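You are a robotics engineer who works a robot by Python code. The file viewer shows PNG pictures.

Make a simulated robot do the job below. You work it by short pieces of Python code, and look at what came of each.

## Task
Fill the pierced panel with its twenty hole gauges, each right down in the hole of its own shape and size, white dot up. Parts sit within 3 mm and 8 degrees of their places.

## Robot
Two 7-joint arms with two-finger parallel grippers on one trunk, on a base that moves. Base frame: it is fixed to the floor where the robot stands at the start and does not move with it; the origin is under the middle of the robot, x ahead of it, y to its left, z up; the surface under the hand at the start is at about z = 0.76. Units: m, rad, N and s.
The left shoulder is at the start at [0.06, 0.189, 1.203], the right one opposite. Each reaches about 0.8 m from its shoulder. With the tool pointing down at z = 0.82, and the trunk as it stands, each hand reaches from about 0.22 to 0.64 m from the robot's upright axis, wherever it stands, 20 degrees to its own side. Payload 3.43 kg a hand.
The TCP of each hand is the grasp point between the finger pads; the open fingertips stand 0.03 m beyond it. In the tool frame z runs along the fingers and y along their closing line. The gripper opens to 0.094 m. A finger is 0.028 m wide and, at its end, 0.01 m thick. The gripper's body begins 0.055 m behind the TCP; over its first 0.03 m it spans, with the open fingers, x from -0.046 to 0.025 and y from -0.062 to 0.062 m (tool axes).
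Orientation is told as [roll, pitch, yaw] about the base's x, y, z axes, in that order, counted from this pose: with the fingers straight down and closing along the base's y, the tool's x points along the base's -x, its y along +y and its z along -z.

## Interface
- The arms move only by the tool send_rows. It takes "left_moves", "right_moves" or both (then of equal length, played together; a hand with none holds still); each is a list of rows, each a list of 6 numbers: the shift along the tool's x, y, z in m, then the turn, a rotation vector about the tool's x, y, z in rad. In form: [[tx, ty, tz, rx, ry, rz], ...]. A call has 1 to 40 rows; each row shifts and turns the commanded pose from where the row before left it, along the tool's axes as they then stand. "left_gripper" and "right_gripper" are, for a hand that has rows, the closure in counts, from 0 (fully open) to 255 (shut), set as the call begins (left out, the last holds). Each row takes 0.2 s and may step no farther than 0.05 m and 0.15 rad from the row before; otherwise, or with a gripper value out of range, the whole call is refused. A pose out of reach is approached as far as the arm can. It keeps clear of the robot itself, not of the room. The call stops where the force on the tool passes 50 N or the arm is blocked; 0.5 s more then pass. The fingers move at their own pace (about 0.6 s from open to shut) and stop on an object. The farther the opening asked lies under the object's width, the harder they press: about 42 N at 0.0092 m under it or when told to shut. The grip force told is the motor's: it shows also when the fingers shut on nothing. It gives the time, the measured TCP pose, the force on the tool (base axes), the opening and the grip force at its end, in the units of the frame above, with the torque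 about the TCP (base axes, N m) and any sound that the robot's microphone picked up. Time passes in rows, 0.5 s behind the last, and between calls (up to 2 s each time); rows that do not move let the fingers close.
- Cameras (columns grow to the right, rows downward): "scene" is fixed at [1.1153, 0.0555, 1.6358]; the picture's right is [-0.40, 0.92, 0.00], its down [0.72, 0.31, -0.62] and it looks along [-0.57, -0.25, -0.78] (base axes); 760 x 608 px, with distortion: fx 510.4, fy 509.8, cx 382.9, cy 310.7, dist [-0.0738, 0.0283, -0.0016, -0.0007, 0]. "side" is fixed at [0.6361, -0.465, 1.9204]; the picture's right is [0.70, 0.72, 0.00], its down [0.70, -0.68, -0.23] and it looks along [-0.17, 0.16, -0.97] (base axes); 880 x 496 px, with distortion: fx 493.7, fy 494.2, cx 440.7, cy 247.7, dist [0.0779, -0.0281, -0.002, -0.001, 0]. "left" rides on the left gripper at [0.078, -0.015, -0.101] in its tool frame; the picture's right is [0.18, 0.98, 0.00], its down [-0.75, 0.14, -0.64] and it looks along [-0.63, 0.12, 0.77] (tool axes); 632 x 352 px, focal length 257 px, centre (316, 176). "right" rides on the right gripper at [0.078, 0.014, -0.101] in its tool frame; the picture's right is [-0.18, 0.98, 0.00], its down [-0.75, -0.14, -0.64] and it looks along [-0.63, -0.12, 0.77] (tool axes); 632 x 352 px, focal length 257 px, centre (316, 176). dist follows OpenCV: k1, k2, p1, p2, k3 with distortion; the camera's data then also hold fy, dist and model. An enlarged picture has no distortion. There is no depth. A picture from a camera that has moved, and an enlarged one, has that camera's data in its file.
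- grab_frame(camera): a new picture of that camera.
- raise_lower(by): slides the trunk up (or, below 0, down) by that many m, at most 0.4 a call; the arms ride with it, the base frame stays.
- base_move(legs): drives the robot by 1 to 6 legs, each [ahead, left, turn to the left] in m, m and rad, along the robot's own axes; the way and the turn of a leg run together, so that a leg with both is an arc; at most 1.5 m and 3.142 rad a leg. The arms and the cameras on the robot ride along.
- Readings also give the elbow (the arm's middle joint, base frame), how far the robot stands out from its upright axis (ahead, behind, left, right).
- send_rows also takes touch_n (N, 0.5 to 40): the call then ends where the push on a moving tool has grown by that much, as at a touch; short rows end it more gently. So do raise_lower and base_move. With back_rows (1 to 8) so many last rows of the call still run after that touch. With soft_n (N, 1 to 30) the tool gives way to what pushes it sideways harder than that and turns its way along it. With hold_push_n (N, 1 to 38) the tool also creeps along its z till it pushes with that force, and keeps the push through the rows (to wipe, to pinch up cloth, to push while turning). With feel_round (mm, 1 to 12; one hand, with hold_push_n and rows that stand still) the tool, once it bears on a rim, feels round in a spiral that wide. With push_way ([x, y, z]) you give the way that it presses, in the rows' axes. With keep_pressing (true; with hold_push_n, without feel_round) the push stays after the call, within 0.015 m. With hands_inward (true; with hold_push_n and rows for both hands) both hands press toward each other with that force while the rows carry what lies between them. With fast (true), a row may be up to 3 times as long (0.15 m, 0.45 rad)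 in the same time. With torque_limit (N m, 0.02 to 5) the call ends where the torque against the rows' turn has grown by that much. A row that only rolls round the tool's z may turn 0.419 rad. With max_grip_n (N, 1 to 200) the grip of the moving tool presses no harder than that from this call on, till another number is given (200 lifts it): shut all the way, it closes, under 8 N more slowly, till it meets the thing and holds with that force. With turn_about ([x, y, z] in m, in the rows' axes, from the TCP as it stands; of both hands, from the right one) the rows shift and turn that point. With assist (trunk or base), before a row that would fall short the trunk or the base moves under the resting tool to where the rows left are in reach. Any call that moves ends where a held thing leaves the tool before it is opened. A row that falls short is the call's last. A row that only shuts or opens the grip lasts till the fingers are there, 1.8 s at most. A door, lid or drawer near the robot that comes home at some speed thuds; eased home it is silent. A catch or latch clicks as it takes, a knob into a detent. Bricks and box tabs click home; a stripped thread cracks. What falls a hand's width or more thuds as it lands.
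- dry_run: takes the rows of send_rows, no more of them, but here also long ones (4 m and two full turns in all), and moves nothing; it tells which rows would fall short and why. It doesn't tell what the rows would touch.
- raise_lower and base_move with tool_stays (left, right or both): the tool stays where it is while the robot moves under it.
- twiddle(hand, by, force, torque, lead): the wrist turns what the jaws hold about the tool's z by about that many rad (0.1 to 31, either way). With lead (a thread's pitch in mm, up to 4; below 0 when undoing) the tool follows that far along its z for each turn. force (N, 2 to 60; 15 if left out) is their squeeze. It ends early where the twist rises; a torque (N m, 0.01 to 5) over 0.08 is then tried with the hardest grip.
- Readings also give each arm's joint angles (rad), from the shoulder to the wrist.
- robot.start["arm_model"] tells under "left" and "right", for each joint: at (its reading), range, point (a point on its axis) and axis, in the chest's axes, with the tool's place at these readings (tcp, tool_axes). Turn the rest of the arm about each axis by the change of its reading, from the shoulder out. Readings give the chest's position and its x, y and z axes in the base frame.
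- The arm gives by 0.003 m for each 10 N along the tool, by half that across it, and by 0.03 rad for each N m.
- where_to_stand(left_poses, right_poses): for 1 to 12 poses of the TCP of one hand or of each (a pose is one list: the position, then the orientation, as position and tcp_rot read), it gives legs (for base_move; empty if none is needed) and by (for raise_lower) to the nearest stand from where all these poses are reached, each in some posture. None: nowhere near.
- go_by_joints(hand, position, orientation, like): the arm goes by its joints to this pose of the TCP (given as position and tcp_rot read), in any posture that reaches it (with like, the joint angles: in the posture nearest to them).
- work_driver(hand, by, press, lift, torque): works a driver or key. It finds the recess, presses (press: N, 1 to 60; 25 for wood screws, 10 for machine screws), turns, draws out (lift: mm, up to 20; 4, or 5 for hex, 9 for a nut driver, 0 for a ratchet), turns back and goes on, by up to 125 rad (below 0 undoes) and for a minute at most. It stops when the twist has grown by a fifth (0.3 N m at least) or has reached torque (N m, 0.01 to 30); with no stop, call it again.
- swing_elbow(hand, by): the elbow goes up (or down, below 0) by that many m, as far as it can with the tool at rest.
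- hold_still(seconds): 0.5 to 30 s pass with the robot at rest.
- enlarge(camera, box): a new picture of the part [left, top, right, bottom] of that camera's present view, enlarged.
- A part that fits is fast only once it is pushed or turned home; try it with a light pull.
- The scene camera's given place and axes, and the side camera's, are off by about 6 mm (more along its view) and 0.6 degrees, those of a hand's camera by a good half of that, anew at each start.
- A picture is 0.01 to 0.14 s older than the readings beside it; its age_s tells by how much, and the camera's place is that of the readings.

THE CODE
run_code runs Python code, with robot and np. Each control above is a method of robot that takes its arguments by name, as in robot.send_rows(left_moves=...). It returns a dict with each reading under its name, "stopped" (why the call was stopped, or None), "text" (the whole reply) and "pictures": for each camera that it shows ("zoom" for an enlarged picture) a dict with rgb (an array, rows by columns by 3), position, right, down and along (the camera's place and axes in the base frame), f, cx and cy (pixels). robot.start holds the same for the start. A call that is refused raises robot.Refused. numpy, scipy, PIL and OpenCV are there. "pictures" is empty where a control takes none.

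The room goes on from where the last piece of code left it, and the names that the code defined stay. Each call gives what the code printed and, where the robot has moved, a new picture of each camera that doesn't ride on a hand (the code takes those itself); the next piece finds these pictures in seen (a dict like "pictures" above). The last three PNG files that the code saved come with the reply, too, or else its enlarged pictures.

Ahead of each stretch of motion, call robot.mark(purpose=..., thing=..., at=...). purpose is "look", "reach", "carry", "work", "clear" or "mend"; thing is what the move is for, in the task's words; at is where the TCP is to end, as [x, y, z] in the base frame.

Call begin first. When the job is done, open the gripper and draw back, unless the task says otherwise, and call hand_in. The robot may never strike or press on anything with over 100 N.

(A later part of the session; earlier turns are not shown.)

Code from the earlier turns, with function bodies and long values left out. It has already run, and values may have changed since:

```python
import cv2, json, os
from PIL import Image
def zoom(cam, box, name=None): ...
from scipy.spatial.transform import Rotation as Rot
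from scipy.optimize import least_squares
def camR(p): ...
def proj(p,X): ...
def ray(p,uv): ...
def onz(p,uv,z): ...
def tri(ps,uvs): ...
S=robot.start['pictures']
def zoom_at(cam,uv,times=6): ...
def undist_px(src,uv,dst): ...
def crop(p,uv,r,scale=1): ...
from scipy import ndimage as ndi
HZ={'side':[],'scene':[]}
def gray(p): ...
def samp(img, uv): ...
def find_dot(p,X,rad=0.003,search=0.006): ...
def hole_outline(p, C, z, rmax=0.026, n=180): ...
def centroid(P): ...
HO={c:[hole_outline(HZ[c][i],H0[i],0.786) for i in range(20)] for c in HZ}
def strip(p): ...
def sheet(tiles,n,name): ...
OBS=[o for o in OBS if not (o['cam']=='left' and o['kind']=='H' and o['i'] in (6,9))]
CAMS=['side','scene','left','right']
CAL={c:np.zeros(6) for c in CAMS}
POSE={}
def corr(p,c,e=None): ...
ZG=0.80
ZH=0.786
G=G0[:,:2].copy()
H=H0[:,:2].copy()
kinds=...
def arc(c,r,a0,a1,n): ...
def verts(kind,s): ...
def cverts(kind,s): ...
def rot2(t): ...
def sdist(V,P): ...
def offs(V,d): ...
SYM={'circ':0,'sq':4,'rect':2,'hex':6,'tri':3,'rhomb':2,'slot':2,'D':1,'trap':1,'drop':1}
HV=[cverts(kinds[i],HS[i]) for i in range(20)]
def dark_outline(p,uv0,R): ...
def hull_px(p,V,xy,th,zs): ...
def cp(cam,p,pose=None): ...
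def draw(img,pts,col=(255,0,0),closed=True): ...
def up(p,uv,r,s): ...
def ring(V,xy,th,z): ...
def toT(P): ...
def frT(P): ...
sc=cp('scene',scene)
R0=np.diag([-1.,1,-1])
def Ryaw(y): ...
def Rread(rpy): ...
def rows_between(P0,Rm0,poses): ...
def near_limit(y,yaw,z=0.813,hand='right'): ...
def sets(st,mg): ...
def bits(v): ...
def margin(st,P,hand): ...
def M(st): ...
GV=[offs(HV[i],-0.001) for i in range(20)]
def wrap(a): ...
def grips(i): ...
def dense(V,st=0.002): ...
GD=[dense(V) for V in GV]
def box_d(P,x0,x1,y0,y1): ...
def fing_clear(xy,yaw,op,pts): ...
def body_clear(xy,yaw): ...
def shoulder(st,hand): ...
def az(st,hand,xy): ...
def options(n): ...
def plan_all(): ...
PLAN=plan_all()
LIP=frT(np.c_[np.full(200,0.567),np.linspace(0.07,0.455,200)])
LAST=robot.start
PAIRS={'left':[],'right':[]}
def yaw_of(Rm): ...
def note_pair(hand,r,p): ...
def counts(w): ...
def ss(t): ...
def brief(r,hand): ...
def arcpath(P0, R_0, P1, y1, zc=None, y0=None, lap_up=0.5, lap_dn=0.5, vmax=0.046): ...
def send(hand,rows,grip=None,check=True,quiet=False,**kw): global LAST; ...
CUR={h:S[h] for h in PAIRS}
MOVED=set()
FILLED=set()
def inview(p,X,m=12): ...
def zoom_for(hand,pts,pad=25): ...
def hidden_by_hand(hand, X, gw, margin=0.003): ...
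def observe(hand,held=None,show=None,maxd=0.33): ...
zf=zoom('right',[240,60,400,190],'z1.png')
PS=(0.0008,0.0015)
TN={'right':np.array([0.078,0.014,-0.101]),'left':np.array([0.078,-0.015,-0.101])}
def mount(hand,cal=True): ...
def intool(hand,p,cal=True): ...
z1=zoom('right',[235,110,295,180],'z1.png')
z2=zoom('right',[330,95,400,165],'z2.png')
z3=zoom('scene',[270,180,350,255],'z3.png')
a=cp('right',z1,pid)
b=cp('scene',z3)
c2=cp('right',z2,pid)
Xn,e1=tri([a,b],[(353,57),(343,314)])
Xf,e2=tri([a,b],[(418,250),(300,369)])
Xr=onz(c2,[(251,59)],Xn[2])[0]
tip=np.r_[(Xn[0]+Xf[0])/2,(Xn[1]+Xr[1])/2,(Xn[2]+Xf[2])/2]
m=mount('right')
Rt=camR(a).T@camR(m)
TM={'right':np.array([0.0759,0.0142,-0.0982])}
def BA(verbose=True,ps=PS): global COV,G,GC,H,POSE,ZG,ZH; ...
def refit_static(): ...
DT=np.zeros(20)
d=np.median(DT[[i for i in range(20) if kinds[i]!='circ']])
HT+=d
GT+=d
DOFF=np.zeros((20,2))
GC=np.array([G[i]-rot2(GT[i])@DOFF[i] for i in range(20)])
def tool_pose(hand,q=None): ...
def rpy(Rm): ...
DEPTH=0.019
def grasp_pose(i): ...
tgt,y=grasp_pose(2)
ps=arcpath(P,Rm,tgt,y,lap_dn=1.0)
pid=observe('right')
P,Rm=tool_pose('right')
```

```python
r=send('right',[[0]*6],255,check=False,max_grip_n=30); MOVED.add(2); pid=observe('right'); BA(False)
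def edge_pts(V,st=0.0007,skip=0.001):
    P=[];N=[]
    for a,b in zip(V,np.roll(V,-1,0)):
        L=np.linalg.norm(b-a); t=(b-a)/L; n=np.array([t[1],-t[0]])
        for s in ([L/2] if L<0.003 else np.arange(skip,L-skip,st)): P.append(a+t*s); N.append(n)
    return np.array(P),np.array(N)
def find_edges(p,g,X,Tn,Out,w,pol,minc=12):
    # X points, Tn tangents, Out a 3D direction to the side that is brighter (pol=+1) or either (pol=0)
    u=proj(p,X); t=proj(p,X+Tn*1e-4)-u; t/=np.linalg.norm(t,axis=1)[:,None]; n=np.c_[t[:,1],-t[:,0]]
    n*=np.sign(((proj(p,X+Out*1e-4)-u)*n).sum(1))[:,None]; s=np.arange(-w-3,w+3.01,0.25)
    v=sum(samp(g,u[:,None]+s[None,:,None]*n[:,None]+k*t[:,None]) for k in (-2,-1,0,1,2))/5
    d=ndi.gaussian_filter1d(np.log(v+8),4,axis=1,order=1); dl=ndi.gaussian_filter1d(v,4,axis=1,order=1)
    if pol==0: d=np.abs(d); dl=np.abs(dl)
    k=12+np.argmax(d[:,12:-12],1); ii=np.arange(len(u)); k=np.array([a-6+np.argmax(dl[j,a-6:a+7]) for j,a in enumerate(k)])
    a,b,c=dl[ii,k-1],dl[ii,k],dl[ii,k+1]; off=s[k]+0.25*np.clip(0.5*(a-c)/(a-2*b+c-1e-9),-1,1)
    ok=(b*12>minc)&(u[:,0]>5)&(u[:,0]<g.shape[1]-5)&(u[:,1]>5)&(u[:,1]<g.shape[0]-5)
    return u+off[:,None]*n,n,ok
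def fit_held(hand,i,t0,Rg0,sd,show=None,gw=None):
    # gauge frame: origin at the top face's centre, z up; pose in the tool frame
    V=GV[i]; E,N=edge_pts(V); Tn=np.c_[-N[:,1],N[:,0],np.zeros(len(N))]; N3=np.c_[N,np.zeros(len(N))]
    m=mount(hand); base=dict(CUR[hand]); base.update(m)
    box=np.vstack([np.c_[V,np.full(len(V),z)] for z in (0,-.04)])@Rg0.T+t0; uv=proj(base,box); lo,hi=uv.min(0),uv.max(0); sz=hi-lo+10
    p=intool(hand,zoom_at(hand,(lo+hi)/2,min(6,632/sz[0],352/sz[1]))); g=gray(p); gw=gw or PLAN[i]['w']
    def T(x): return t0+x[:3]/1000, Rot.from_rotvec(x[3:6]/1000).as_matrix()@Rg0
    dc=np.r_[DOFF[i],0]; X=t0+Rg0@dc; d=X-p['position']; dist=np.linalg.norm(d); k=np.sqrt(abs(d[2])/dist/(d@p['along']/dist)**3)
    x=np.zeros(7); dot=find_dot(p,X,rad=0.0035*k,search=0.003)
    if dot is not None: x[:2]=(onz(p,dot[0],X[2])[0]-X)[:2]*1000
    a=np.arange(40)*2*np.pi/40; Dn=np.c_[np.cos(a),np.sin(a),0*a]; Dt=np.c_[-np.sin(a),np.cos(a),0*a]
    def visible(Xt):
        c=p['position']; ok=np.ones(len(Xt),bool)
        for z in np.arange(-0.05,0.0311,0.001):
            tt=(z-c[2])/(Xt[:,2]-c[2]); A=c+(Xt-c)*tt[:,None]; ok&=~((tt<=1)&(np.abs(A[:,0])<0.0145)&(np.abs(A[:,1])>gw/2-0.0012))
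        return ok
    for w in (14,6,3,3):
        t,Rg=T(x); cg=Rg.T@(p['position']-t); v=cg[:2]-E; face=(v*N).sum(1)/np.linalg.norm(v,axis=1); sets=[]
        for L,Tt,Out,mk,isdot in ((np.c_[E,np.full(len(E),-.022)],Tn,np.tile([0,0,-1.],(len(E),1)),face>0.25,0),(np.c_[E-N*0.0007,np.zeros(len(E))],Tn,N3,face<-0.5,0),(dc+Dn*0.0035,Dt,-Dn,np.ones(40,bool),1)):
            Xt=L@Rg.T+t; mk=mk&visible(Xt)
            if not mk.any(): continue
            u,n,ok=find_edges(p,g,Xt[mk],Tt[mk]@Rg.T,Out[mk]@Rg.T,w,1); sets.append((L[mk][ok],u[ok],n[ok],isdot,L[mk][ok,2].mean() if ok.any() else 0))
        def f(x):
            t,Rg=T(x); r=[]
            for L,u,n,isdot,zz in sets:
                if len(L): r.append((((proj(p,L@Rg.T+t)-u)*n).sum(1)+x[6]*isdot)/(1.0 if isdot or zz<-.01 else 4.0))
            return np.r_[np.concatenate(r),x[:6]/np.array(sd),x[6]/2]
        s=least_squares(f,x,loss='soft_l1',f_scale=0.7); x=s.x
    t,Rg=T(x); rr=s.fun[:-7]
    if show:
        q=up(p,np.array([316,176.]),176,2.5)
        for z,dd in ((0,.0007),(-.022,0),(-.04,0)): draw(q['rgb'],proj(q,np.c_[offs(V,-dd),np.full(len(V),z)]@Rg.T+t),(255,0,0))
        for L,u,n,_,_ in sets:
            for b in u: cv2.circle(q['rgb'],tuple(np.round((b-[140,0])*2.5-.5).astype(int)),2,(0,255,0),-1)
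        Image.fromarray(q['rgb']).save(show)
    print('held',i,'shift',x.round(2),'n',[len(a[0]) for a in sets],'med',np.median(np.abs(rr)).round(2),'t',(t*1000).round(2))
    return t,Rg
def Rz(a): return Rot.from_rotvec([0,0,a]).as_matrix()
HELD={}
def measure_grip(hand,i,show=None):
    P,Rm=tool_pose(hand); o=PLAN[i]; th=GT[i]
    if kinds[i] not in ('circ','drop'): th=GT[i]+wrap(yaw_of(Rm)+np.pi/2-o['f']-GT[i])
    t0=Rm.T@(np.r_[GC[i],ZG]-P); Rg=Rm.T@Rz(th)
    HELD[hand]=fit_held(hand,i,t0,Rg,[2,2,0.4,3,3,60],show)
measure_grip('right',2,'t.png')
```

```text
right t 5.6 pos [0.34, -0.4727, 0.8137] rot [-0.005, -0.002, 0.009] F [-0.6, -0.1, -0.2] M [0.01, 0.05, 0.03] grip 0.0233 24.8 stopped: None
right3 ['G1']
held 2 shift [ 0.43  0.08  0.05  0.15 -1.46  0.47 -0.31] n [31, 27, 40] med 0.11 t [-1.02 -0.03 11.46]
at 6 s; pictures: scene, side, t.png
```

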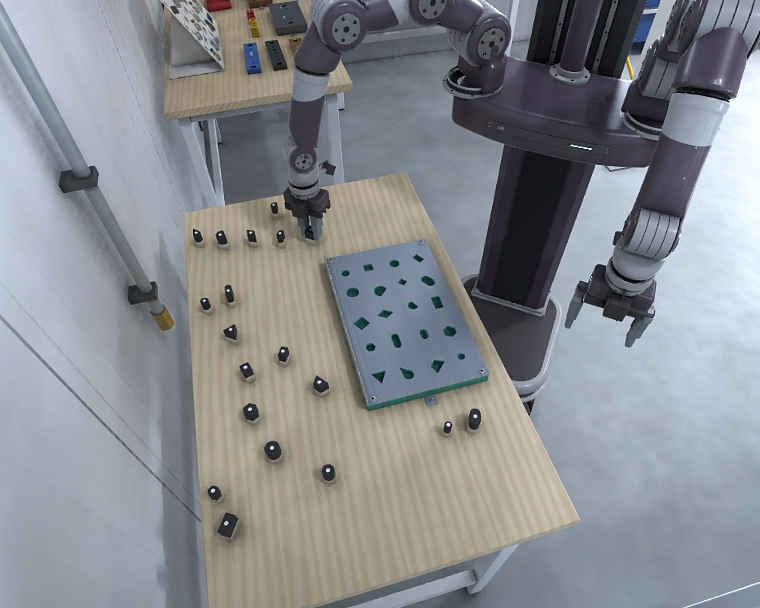

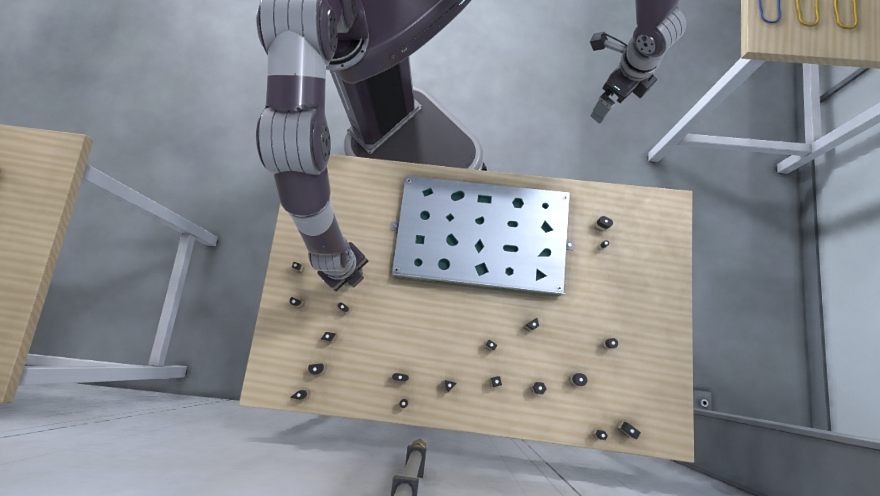

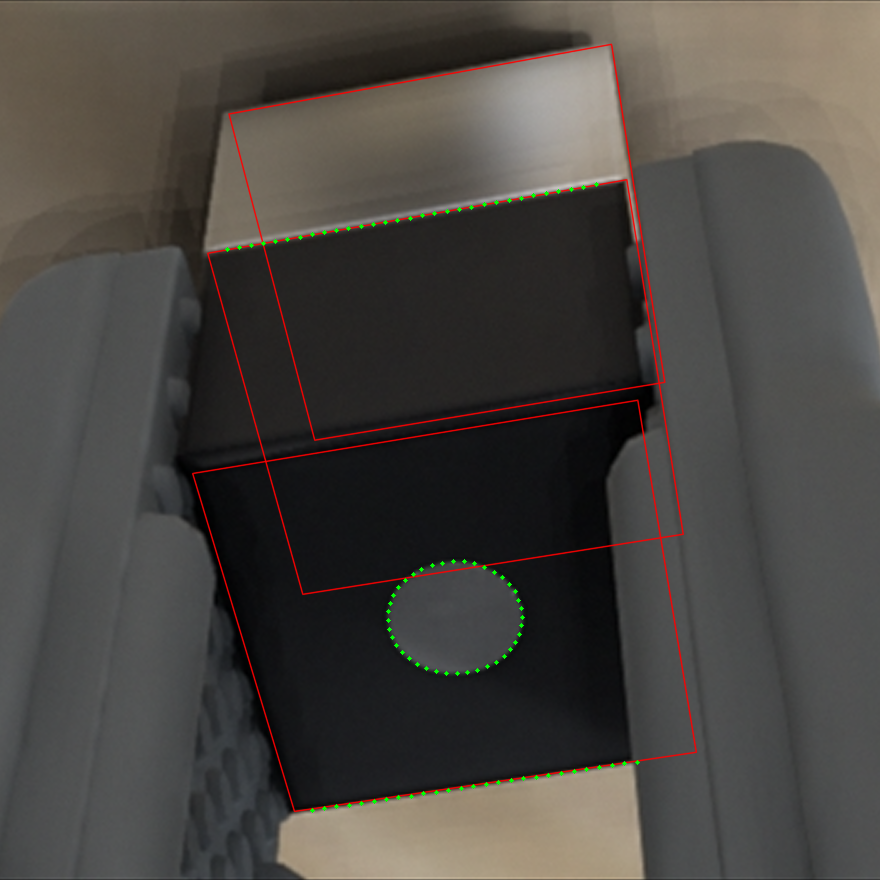

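```python
def with_end_tilt(ps,R1):
    d=Rot.from_matrix(ps[-1][1].T@R1).as_rotvec(); n=len(ps)
    return [(P,Rm@Rot.from_rotvec(d*ss((k+1)/n)).as_matrix()) for k,(P,Rm) in enumerate(ps)]
def obstacles(skip=()):
    out=[np.c_[LIP,np.full(len(LIP),ZH+0.017)],np.c_[LIP+frT([0.003,0]),np.full(len(LIP),ZH+0.017)]]
    for j in range(20):
        if j in skip: continue
        if j in FILLED: out.append(ring(np.vstack([GD[j],[0,0]]),H[j],HT[j],ZH+0.025))
        elif j not in MOVED: out.append(ring(np.vstack([GD[j],[0,0]]),GC[j],GT[j],ZG))
    return np.vstack(out)
def path_clear(P0,R_0,ps,op,held=None,hand=None,skip=()):
    ob=obstacles(skip); pts=[(np.array(P0),R_0)]+list(ps); best=1; bw=1; bp=1
    for (Pa,Ra),(Pb,Rb) in zip(pts[:-1],pts[1:]):
        for s in (0.25,0.5,0.75,1):
            P=Pa+(Pb-Pa)*s; ya=yaw_of(Ra); y=ya+wrap(yaw_of(Rb)-ya)*s
            L=(ob[:,:2]-P[:2])@rot2(y); L[:,1]=np.abs(L[:,1])
            d=np.hypot(box_d(L,-.014,.014,op/2,op/2+.011),np.maximum(P[2]-.03-ob[:,2],0)); best=min(best,d.min())
            if held is not None:
                t,Rg=HELD[hand]; c=P+Ryaw(y)@t; A=Ryaw(y)@Rg; th=np.arctan2(A[1,0],A[0,0])
                d=np.hypot(np.maximum(sdist(GV[held],(ob[:,:2]-c[:2])@rot2(th)),0),np.maximum(c[2]-.04-ob[:,2],0)); best=min(best,d.min())
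                ct=toT(c[:2])[0]; dp=box_d(ct[None],.315,.572,.06,.46)[0]-.02
                bp=min(bp,np.hypot(max(dp,0),max(c[2]-.04-ZH,0)))
            bw=min(bw,body_clear(P[:2],y))
    return best,bw,bp
def place_pose(hand,i,zb):
    # tool pose that has the held gauge upright over its hole, foot at height zb
    t,Rg=HELD[hand]; o=PLAN[i]; A=Ryaw(o['yh'])@Rg; th0=np.arctan2(A[1,0],A[0,0]); sy=SYM[kinds[i]]
    th=th0 if sy==0 else th0+wrap((HT[i]-th0)*sy)/sy
    Rt=Rz(th)@Rg.T; return np.r_[H[i],zb+0.04]-Rt@t,Rt,o['yh']+wrap(yaw_of(Rt)-o['yh'])
def held_error(hand,i):
    P,Rm=tool_pose(hand); t,Rg=HELD[hand]; A=Rm@Rg; foot=P+Rm@t-A[:,2]*0.04; th=np.arctan2(A[1,0],A[0,0]); sy=SYM[kinds[i]]
    return foot-np.r_[H[i],ZH],(wrap((th-HT[i])*sy)/sy if sy else 0),A[:2,2]
def measure_grip(hand,i,show=None):
    P,Rm=tool_pose(hand); o=PLAN[i]; th=GT[i]
    if kinds[i] not in ('circ','drop'): th=GT[i]+wrap(yaw_of(Rm)+np.pi/2-o['f']-GT[i])
    t0=Rm.T@(np.r_[GC[i],ZG]-P); Rg=Rm.T@Rz(th); Rg=Rot.from_rotvec([-Rg[1,2],0,0]).as_matrix()@Rg
    HELD[hand]=fit_held(hand,i,t0,Rg,[2,2,0.4,2,3,60],show)
measure_grip('right',2); print(HELD['right'][1].round(4))
def carry(hand,i,hover=0.006):
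    P,Rm=tool_pose(hand); tgt,Rt,y=place_pose(hand,i,ZH+hover); o=PLAN[i]
    for lu,ld,zc in ((.7,.7,.874),(.6,.6,.876),(.45,.6,.876),(.6,.45,.876),(.45,.45,.878),(.3,.3,.88),(.15,.15,.88)):
        ps=with_end_tilt(arcpath(P,Rm,tgt,y,zc,y0=o['yp'],lap_up=lu,lap_dn=ld),Rt)
        end=path_clear(*ps[-1],ps[-1:],o['w'],i,hand); st=path_clear(P,Rm,[(P,Rm)],o['w'],i,hand); c=path_clear(P,Rm,ps,o['w'],i,hand)
        if c[0]>min(0.013,end[0]-.001,st[0]-.001) and c[1]>min(.02,st[1]-.002) and c[2]>hover-.001: break
    else: raise RuntimeError(('no clear path',c))
    print('carry rows',len(ps),'laps',lu,ld,'clear',np.round(c,3))
    robot.mark(purpose='carry',thing=label(i),at=[float(v) for v in tgt])
    return send(hand,rows_between(P,Rm,ps))
WORDS=['small square','small D','large square','short slot','rhombus','large D','teardrop','long slot','18 mm round','triangle','small rectangle','middle square','trapezoid','large hexagon','27 mm round','22 mm round','small hexagon','large rectangle','wide slot','14 mm round']
def label(i): return WORDS[i]+' hole gauge'
r=carry('right',2); pid=observe('right',held=2,show='t2.png'); BA()
HELD['right']=fit_held('right',2,*HELD['right'],[1,1,0.3,3,3,20],'t.png'); print(held_error('right',2))
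Image.fromarray(CUR['right']['rgb']).resize((1264,704)).save('r.png')
```

```text
held 2 shift [ 0.43  0.08  0.05  0.04 -1.43  2.74 -0.31] n [31, 27, 40] med 0.11 t [-1.02 -0.02 11.46]
[[-1.     -0.0028 -0.0032]
 [-0.0028  1.      0.    ]
 [ 0.0032  0.     -1.    ]]
carry rows 15 laps 0.7 0.7 clear [0.014 0.279 0.006]
right t 9.1 pos [0.5394, -0.2475, 0.843] rot [0.004, -0.001, -0.361] F [-0.8, -0.4, -2.0] M [0.04, -0.04, 0.02] grip 0.0233 25.0 stopped: None
right4 ['H6', 'H7', 'H8', 'H9', 'H14', 'H16']
side [ 0.98 -3.09 -0.75  0.94  5.28 -6.04] sd [1.01 0.83 2.05 0.53 0.72 1.72] rms px 0.06
scene [ 3.69 -1.75 -7.96 -1.18  4.18 -8.99] sd [1.66 0.86 2.26 0.28 1.12 1.39] rms px 0.11
left [-1.08 -0.75 -4.32 -1.2   0.71  1.44] sd [1.53 1.53 1.84 2.49 2.94 3.04] rms px 0.08
right [ 0.34 -0.23  3.76  2.64  0.94 -5.2 ] sd [0.3  0.3  0.3  1.08 1.45 1.54] rms px 0.07
ZG 0.8022 ZH 0.7841 sd [0.64 0.66] H sd [0.6  0.61] dth -0.00014
held 2 shift [ 0.    0.07  0.04 -0.11 -2.29  0.13 -0.48] n [31, 27, 40] med 0.13 t [-1.02  0.05 11.49]
(array([ 0.00052616, -0.00144671,  0.00672204]), np.float64(0.000850019861671214), array([-0.00115495, -0.00483446]))
at 9 s; pictures: scene, side, t2.png, t.png, r.png
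```

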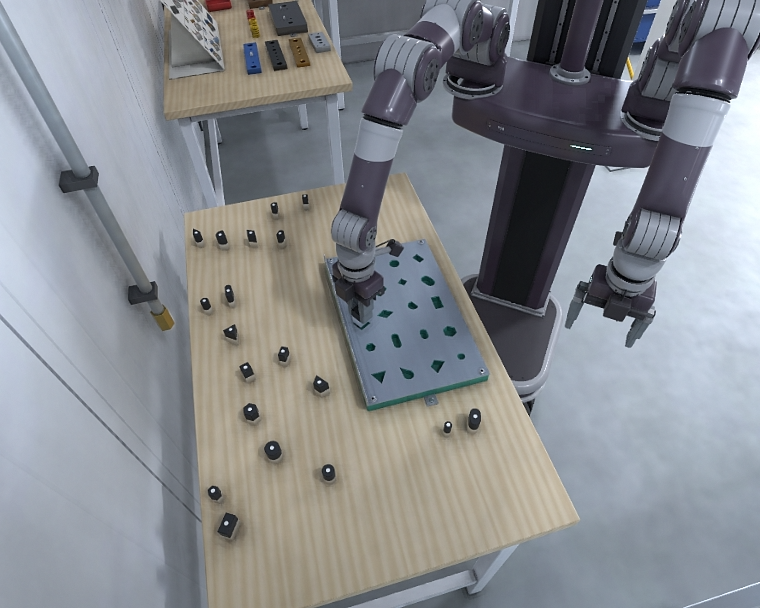

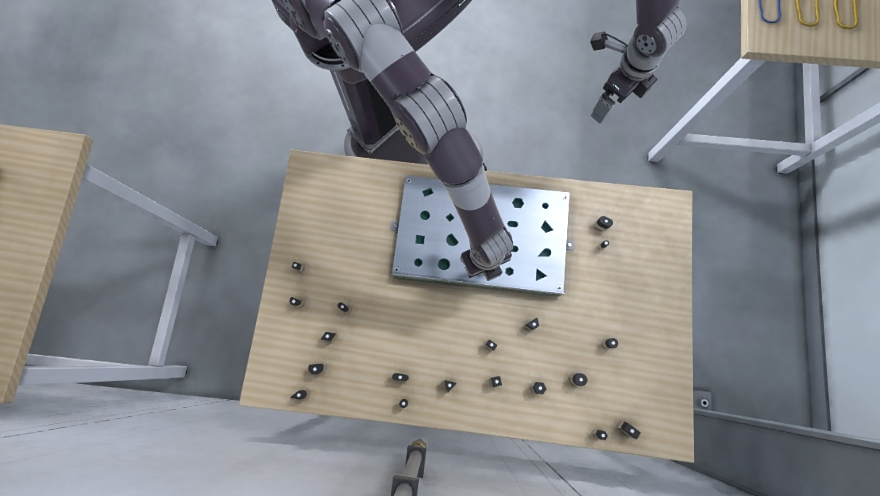

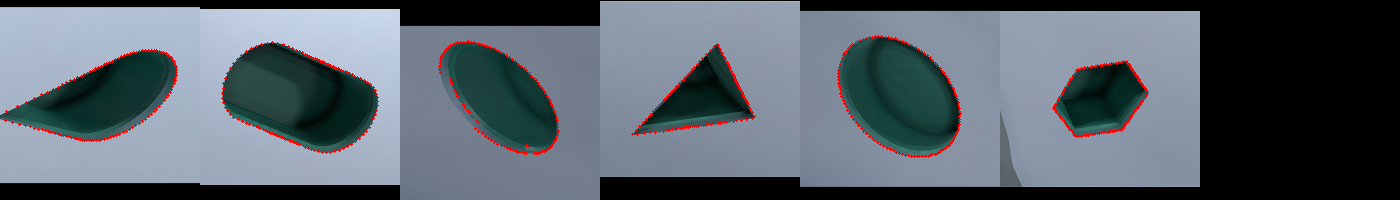

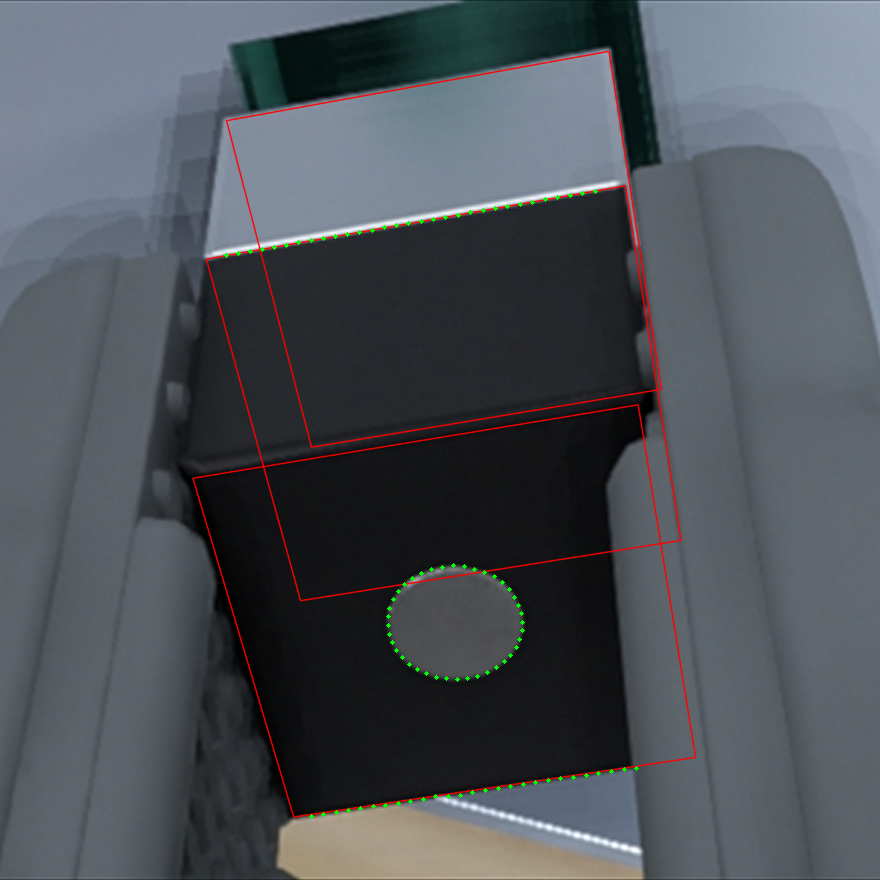

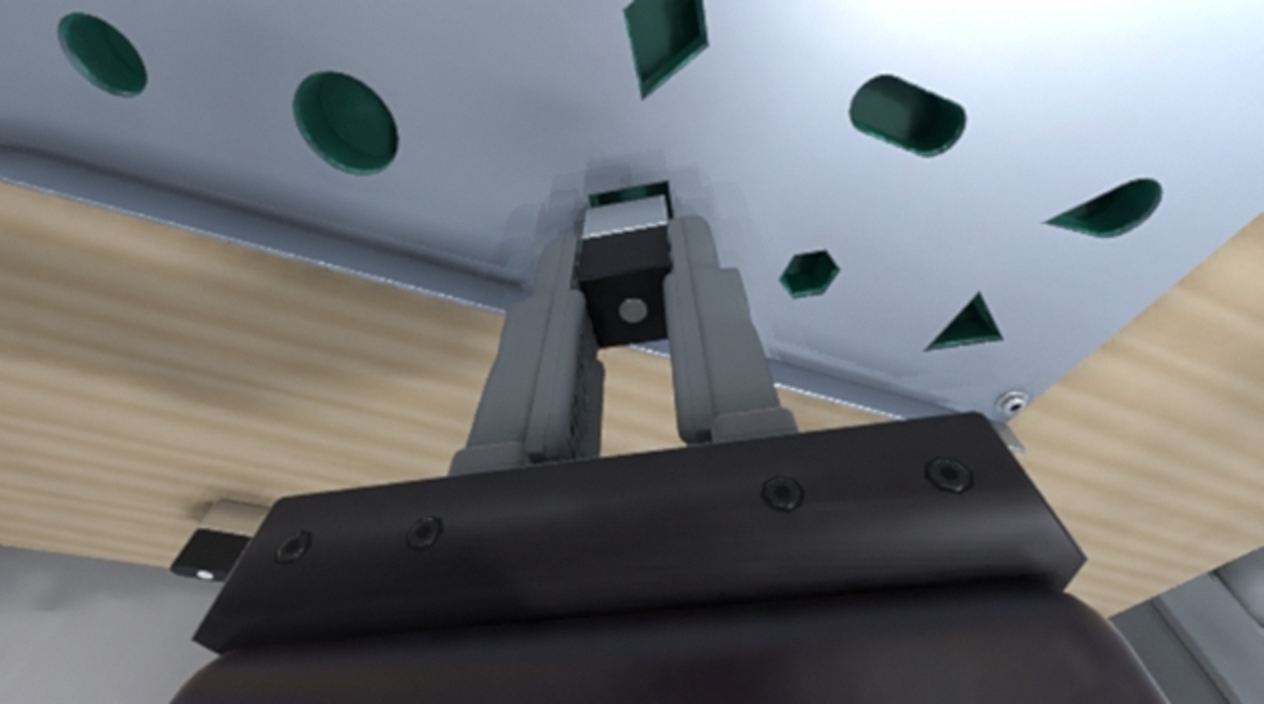

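```python
def insert(hand,i,depth=0.020,touch=8):
    P,Rm=tool_pose(hand); e,dth,_=held_error(hand,i); h=e[2]; ps=[]
    zs=[h-(h-0.002)*0.3,h-(h-0.002)*0.7,0.002,-0.002,-0.006,-0.010,-0.0135,-0.016]
    zs=[z for z in zs if z>-depth+0.0005]+[-depth]
    for z,s in zip(zs,[0.55,1]+[1]*9):
        Q,Rt,_=place_pose(hand,i,ZH+z); Q0,_,_=place_pose(hand,i,ZH+h)
        ps.append((Q+(1-s)*np.r_[(P-Q0)[:2],0],Rm@Rot.from_rotvec(Rot.from_matrix(Rm.T@Rt).as_rotvec()*s).as_matrix()))
    robot.mark(purpose='carry',thing=label(i),at=[float(v) for v in place_pose(hand,i,ZH-0.016)[0]])
    return send(hand,rows_between(P,Rm,ps),touch_n=touch)
def status(hand,i,show=None):
    pid=observe(hand,held=i); BA(False); HELD[hand]=fit_held(hand,i,*HELD[hand],[1,1,0.5,3,3,20],show)
    e,dth,tl=held_error(hand,i); print('foot vs hole mm',(e*1000).round(2),'turn deg',round(np.degrees(dth),2),'tilt',tl.round(4)); return e,dth
r=insert('right',2); print(r['text']); e,dth=status('right',2,'t.png')
z=zoom_at('scene',proj(sc,np.r_[H[2],ZH+0.01])[0]); Image.fromarray(z['rgb']).save('z1.png')
```

```text
right t 10.8 pos [0.539, -0.2436, 0.8349] rot [-0.001, -0.007, -0.36] F [0.9, -0.6, -1.6] M [-0.04, -0.04, 0.0] grip 0.0233 25.1 stopped: stopped in row 6 (right hand): the force on the tool changed by as much as was asked; the commanded pose now lies on the row's line, as far along as the tool got
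clock: 10.8
left_position: [0.4921, 0.1949, 0.9562]
left_tcp_rot: [0.003, 0.003, -0.001]
left_contact_force: [0.3, 0.9, 0.0]
left_moment: [0.04, 0.01, -0.03]
left_grip_width: 0.0936
left_grip_force: 0.0
left_joint angles: [0.016, 0.695, 0.358, 1.534, -0.002, 0.557, -0.014]
left_elbow: [0.3169, 0.1954, 1.3728]
right_position: [0.539, -0.2436, 0.8349]
right_tcp_rot: [-0.001, -0.007, -0.36]
right_contact_force: [0.9, -0.6, -1.6]
right_moment: [-0.04, -0.04, 0.0]
right_grip_width: 0.0233
right_grip_force: 25.1
right_joint angles: [0.115, 1.126, 0.356, 1.094, -0.007, 0.555, 0.251]
right_elbow: [0.3626, -0.2257, 1.2501]
right joints allow a turn about the tool's z of: [2.618, -3.142]
trunk travel left (down, up): [-0.775, 0.215]
robot x, y, heading: [-0.0001, 0.0018, 0.002]
stands out: [0.587, 0.23, 0.257, 0.298]
chest position: [0.0033, -0.0001, 1.2019]
chest axes: [[1.0, 0.0001, -0.0026], [-0.0001, 1.0, 0.0002], [0.0026, -0.0002, 1.0]]
stopped in row 6 (right hand): the force on the tool changed by as much as was asked; the commanded pose now lies on the row's line, as far along as the tool got
right5 ['H6', 'H7', 'H8', 'H9', 'H14']
held 2 shift [ 0.08 -0.04 -0.06 -0.06 -0.94 -0.19 -0.43] n [31, 26, 40] med 0.1 t [-9.400e-01  1.000e-02  1.143e+01]
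foot vs hole mm [-0.34  1.21 -1.68] turn deg 0.11 tilt [-0.0048  0.0046]
at 11 s; pictures: scene, side, t.png, z1.png
```

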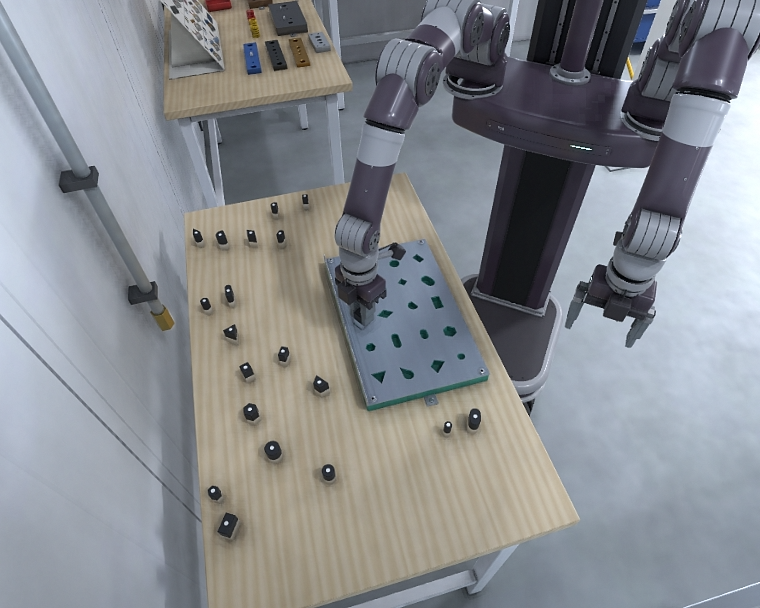

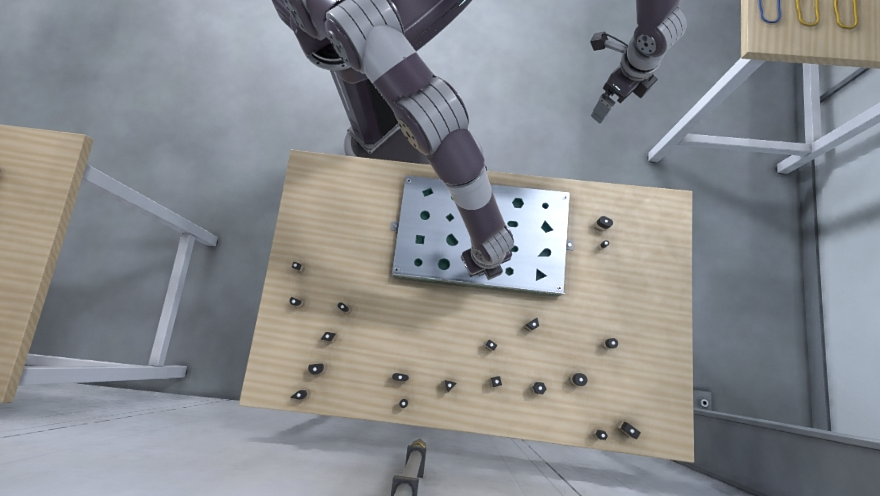

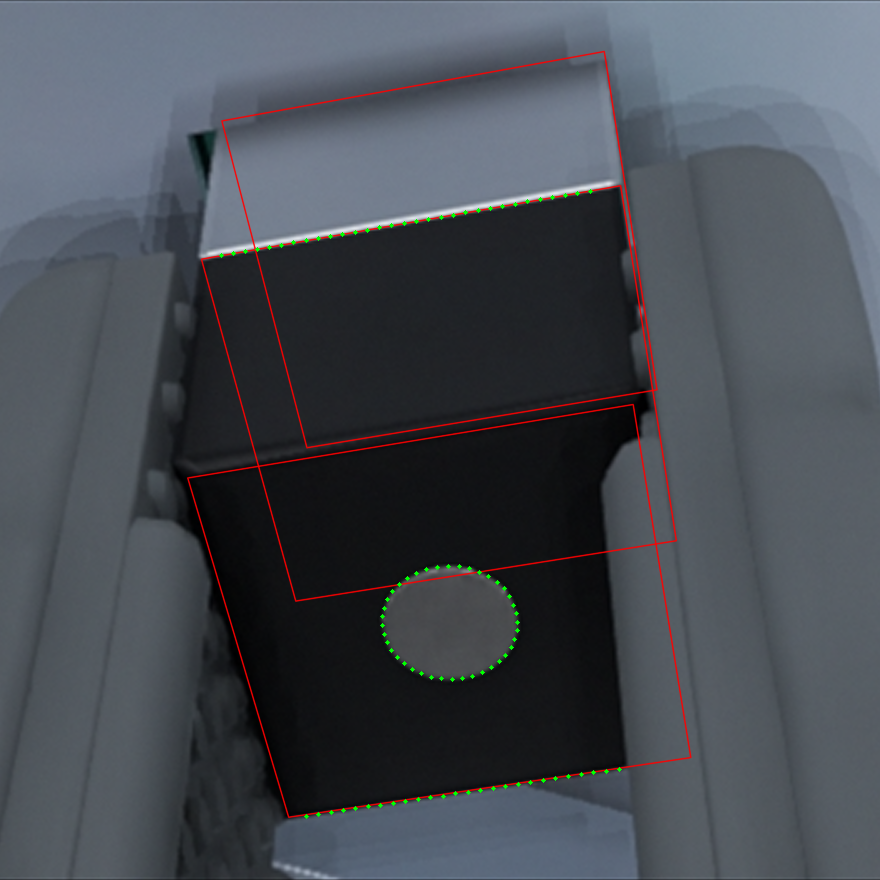

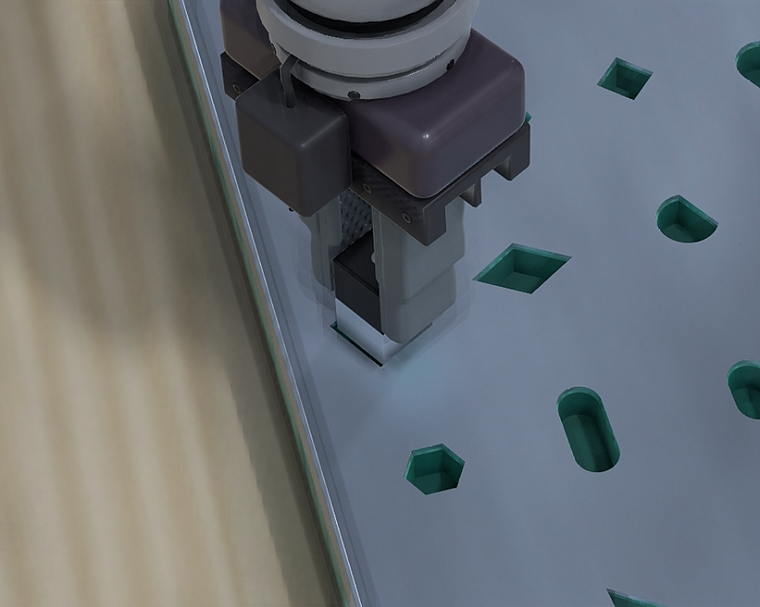

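```python
def go_in(hand,i,zs,touch=10,gain=1.0):
    P,Rm=tool_pose(hand); e,dth,_=held_error(hand,i); Q0,Rt,_=place_pose(hand,i,ZH+e[2]); ps=[]
    Rt=Rz(-dth)@Rm
    for z in zs: ps.append((P+np.r_[-gain*e[:2],z-e[2]],Rt))
    robot.mark(purpose='carry',thing=label(i),at=[float(v) for v in place_pose(hand,i,ZH-0.016)[0]])
    return send(hand,rows_between(P,Rm,ps),touch_n=touch)
r=go_in('right',2,[-0.0017,-0.003,-0.006,-0.010,-0.0135,-0.016,-0.018,-0.020]); e,dth=status('right',2,'t.png')
z=zoom_at('scene',proj(sc,np.r_[H[2],ZH+0.01])[0]); Image.fromarray(z['rgb']).save('z1.png')
```

```text
right t 12.9 pos [0.5399, -0.245, 0.8206] rot [-0.004, -0.006, -0.36] F [-1.6, -3.4, 0.2] M [-0.07, 0.05, 0.01] grip 0.0233 25.7 stopped: stopped in row 8 (right hand): the force on the tool changed by as much as was asked; the commanded pose now lies on the row's line, as far along as the tool got
right6 ['H6', 'H7', 'H14', 'H16']
held 2 shift [ 0.08 -0.02 -0.07 -0.02 -0.76 -0.17 -0.41] n [31, 27, 40] med 0.1 t [-8.600e-01 -1.000e-02  1.136e+01]
foot vs hole mm [  0.33   0.34 -13.77] turn deg 0.08 tilt [-0.0034  0.0063]
at 13 s; pictures: scene, side, t.png, z1.png
```

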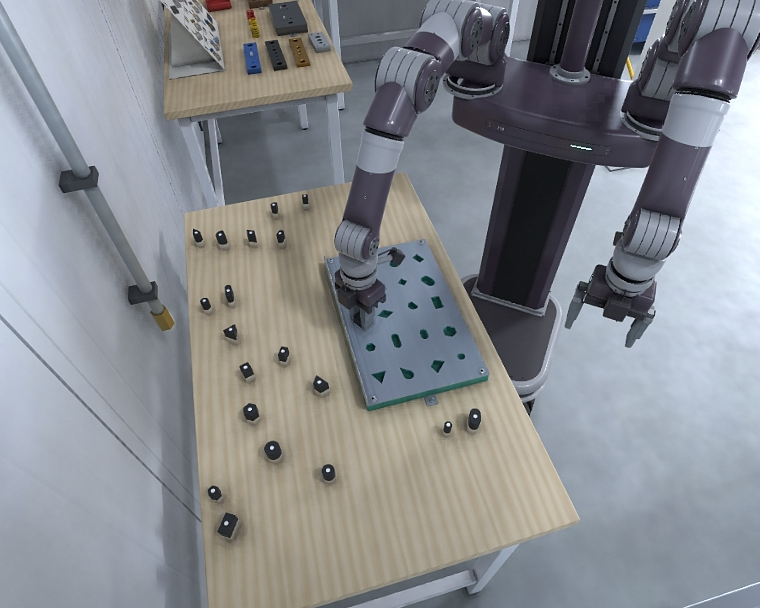

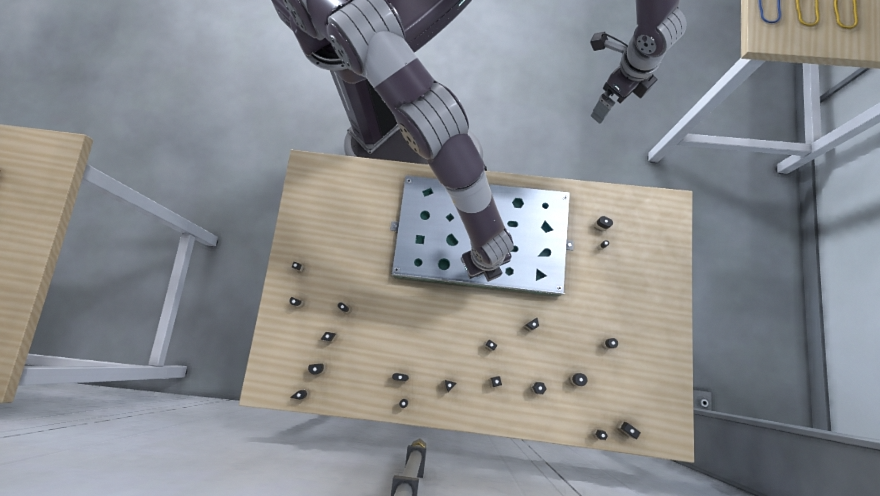

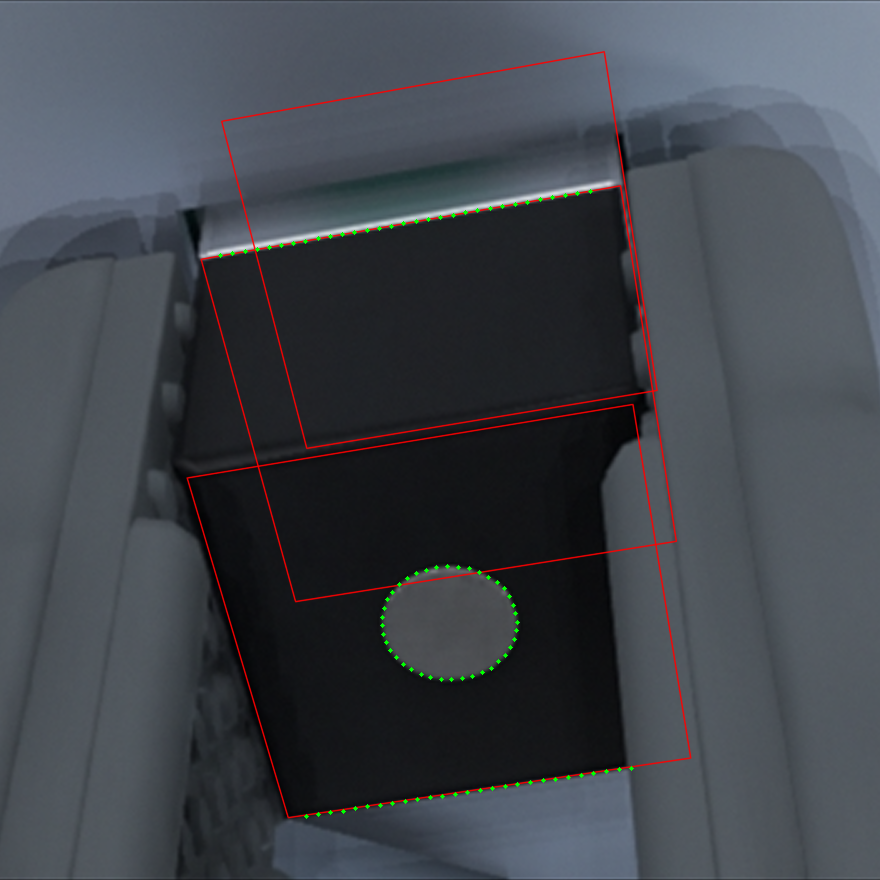

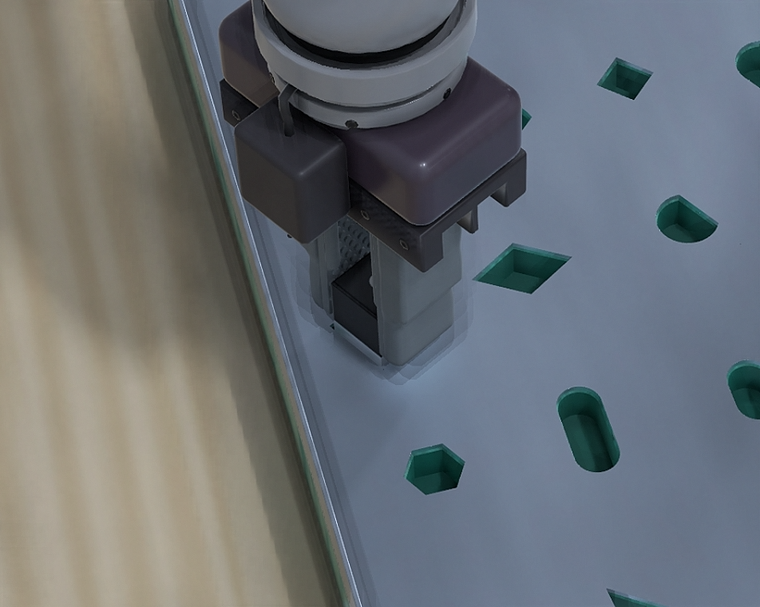

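```python
for q in PAIRS['right']:
    P,Rm=tool_pose('right',q); c=cp('right',q['cam']); m=mount('right'); Pc=c['position']-camR(c).T@camR(m)@m['position']
    print(q.get('pid'),'vision',P.round(4),'reading-vision',((q['P']-P)*1000).round(1),'camdata-vision',((Pc-P)*1000).round(1),'rpy',rpy(Rm).round(4),'age',q['cam']['age_s'])
print([(o['kind'],o['i'],o['res'].round(2)) for o in OBS if o['pose']=='right6'])
# depth of a hole from the present hand view
tiles=[]
for i in (7,16):
    p=cp('right',zoom_for('right',ring(HV[i],H[i],HT[i],ZH)),'right6'); q=up(p,proj(p,np.r_[H[i],ZH])[0],176,2)
    q['rgb']=np.clip(q['rgb'].astype(float)*2.5,0,255).astype(np.uint8)
    for d,z,col in ((0,0,(255,0,0)),(0.0006,.014,(255,255,0)),(0.0006,.016,(255,0,255)),(0.0006,.018,(255,255,255))): draw(q['rgb'],proj(q,ring(offs(HV[i],-d),H[i],HT[i],ZH-z)),col)
    tiles.append(q['rgb'])
sheet(tiles,2,'t.png')
```

```text
None vision [ 0.3216 -0.4326  1.046 ] reading-vision [ 0.1 -1.5 -0.4] camdata-vision [-0.1  1.5  0.4] rpy [0.0006 0.0007 0.0014] age 0.121
right1 vision [ 0.3423 -0.471   0.8502] reading-vision [ 0.7 -1.1 -0.7] camdata-vision [-0.9 -0.4  1.2] rpy [ 0.0017  0.003  -0.0001] age 0.098
right2 vision [ 0.3398 -0.4728  0.815 ] reading-vision [-0.1  0.  -1.2] camdata-vision [ 1.1 -0.4 -0.7] rpy [ 0.0022 -0.0054  0.01  ] age 0.112
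right3 vision [ 0.3395 -0.4725  0.8135] reading-vision [ 0.5 -0.2  0.2] camdata-vision [ 0.2  0.2 -0.2] rpy [-0.0043 -0.0051  0.0102] age 0.117
right4 vision [ 0.5395 -0.2474  0.8422] reading-vision [-0.1 -0.1  0.8] camdata-vision [-0.4 -0.4  0.2] rpy [ 0.0054 -0.0008 -0.3608] age 0.112
right5 vision [ 0.5384 -0.2443  0.8338] reading-vision [0.6 0.7 1.1] camdata-vision [-0.3 -0.6 -0.1] rpy [-0.0025 -0.0064 -0.3601] age 0.118
right6 vision [ 0.5393 -0.2451  0.8216] reading-vision [ 0.6  0.1 -1. ] camdata-vision [ 0.2  0.5 -0.5] rpy [-0.0049 -0.0047 -0.3607] age 0.105
[('H', 6, array([ 0.01, -0.  ])), ('H', 7, array([0.08, 0.1 ])), ('H', 14, array([-0.05,  0.06])), ('H', 16, array([-0.07, -0.14]))]
at 13 s; pictures: t.png
```

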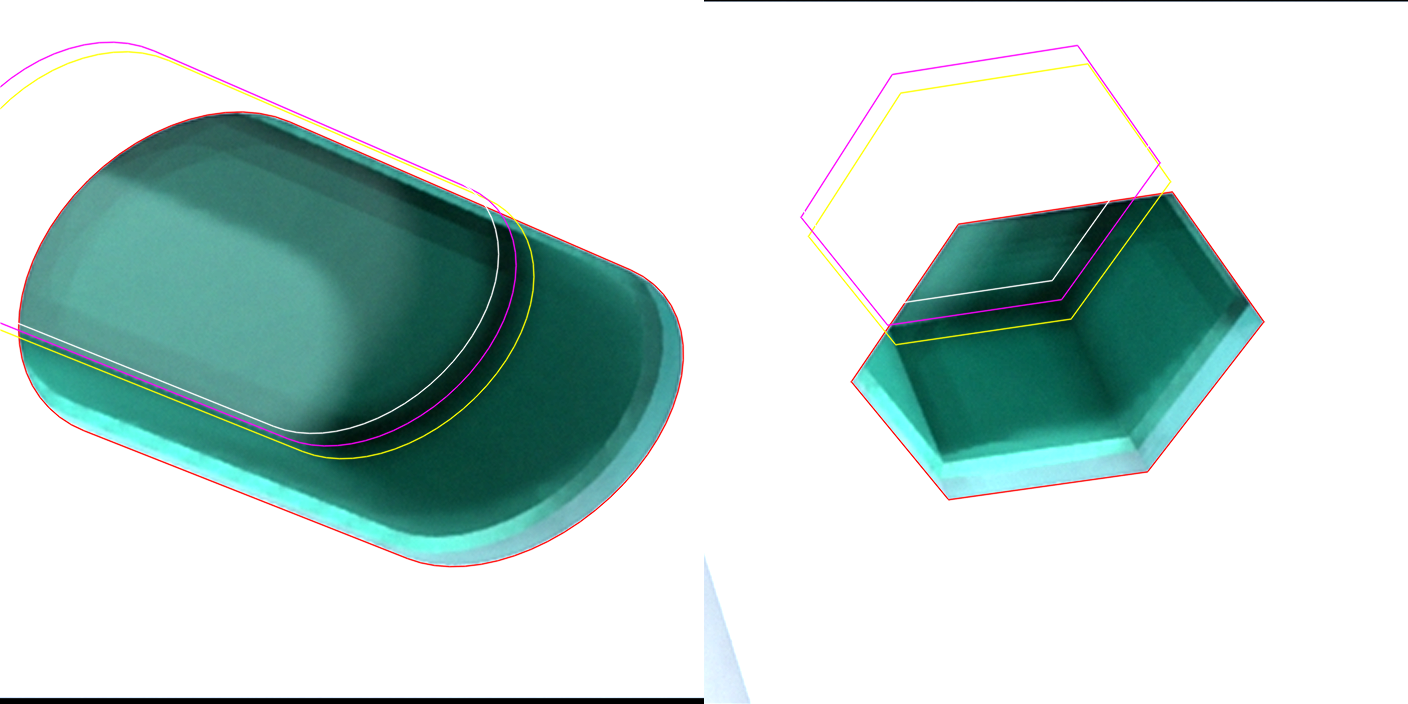

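```python
P,Rm=tool_pose('right'); ps=[(P+[-0.0003,-0.0005,-0.001],Rm),(P+[-0.0004,-0.0007,-0.0025],Rm)]
robot.mark(purpose='work',thing=label(2),at=[float(v) for v in P])
r=send('right',rows_between(P,Rm,ps)+[[0]*6]*2); e,dth=status('right',2); print(tool_pose('right')[0].round(4))
```

```text
right t 13.8 pos [0.5398, -0.2451, 0.8205] rot [-0.002, -0.007, -0.359] F [-0.9, -1.9, 4.5] M [0.0, 0.05, -0.04] grip 0.0233 25.7 stopped: None
right7 ['H6', 'H7', 'H14', 'H16']
held 2 shift [ 0.04 -0.03 -0.06 -0.03 -0.67  0.15 -0.37] n [31, 27, 40] med 0.08 t [-0.82 -0.03 11.3 ]
foot vs hole mm [  0.34   0.41 -13.69] turn deg 0.09 tilt [-0.0069  0.005 ]
[ 0.5393 -0.245   0.8216]
at 14 s; pictures: scene, side, 242_zoom.png, 243_zoom.png, 244_zoom.png
```

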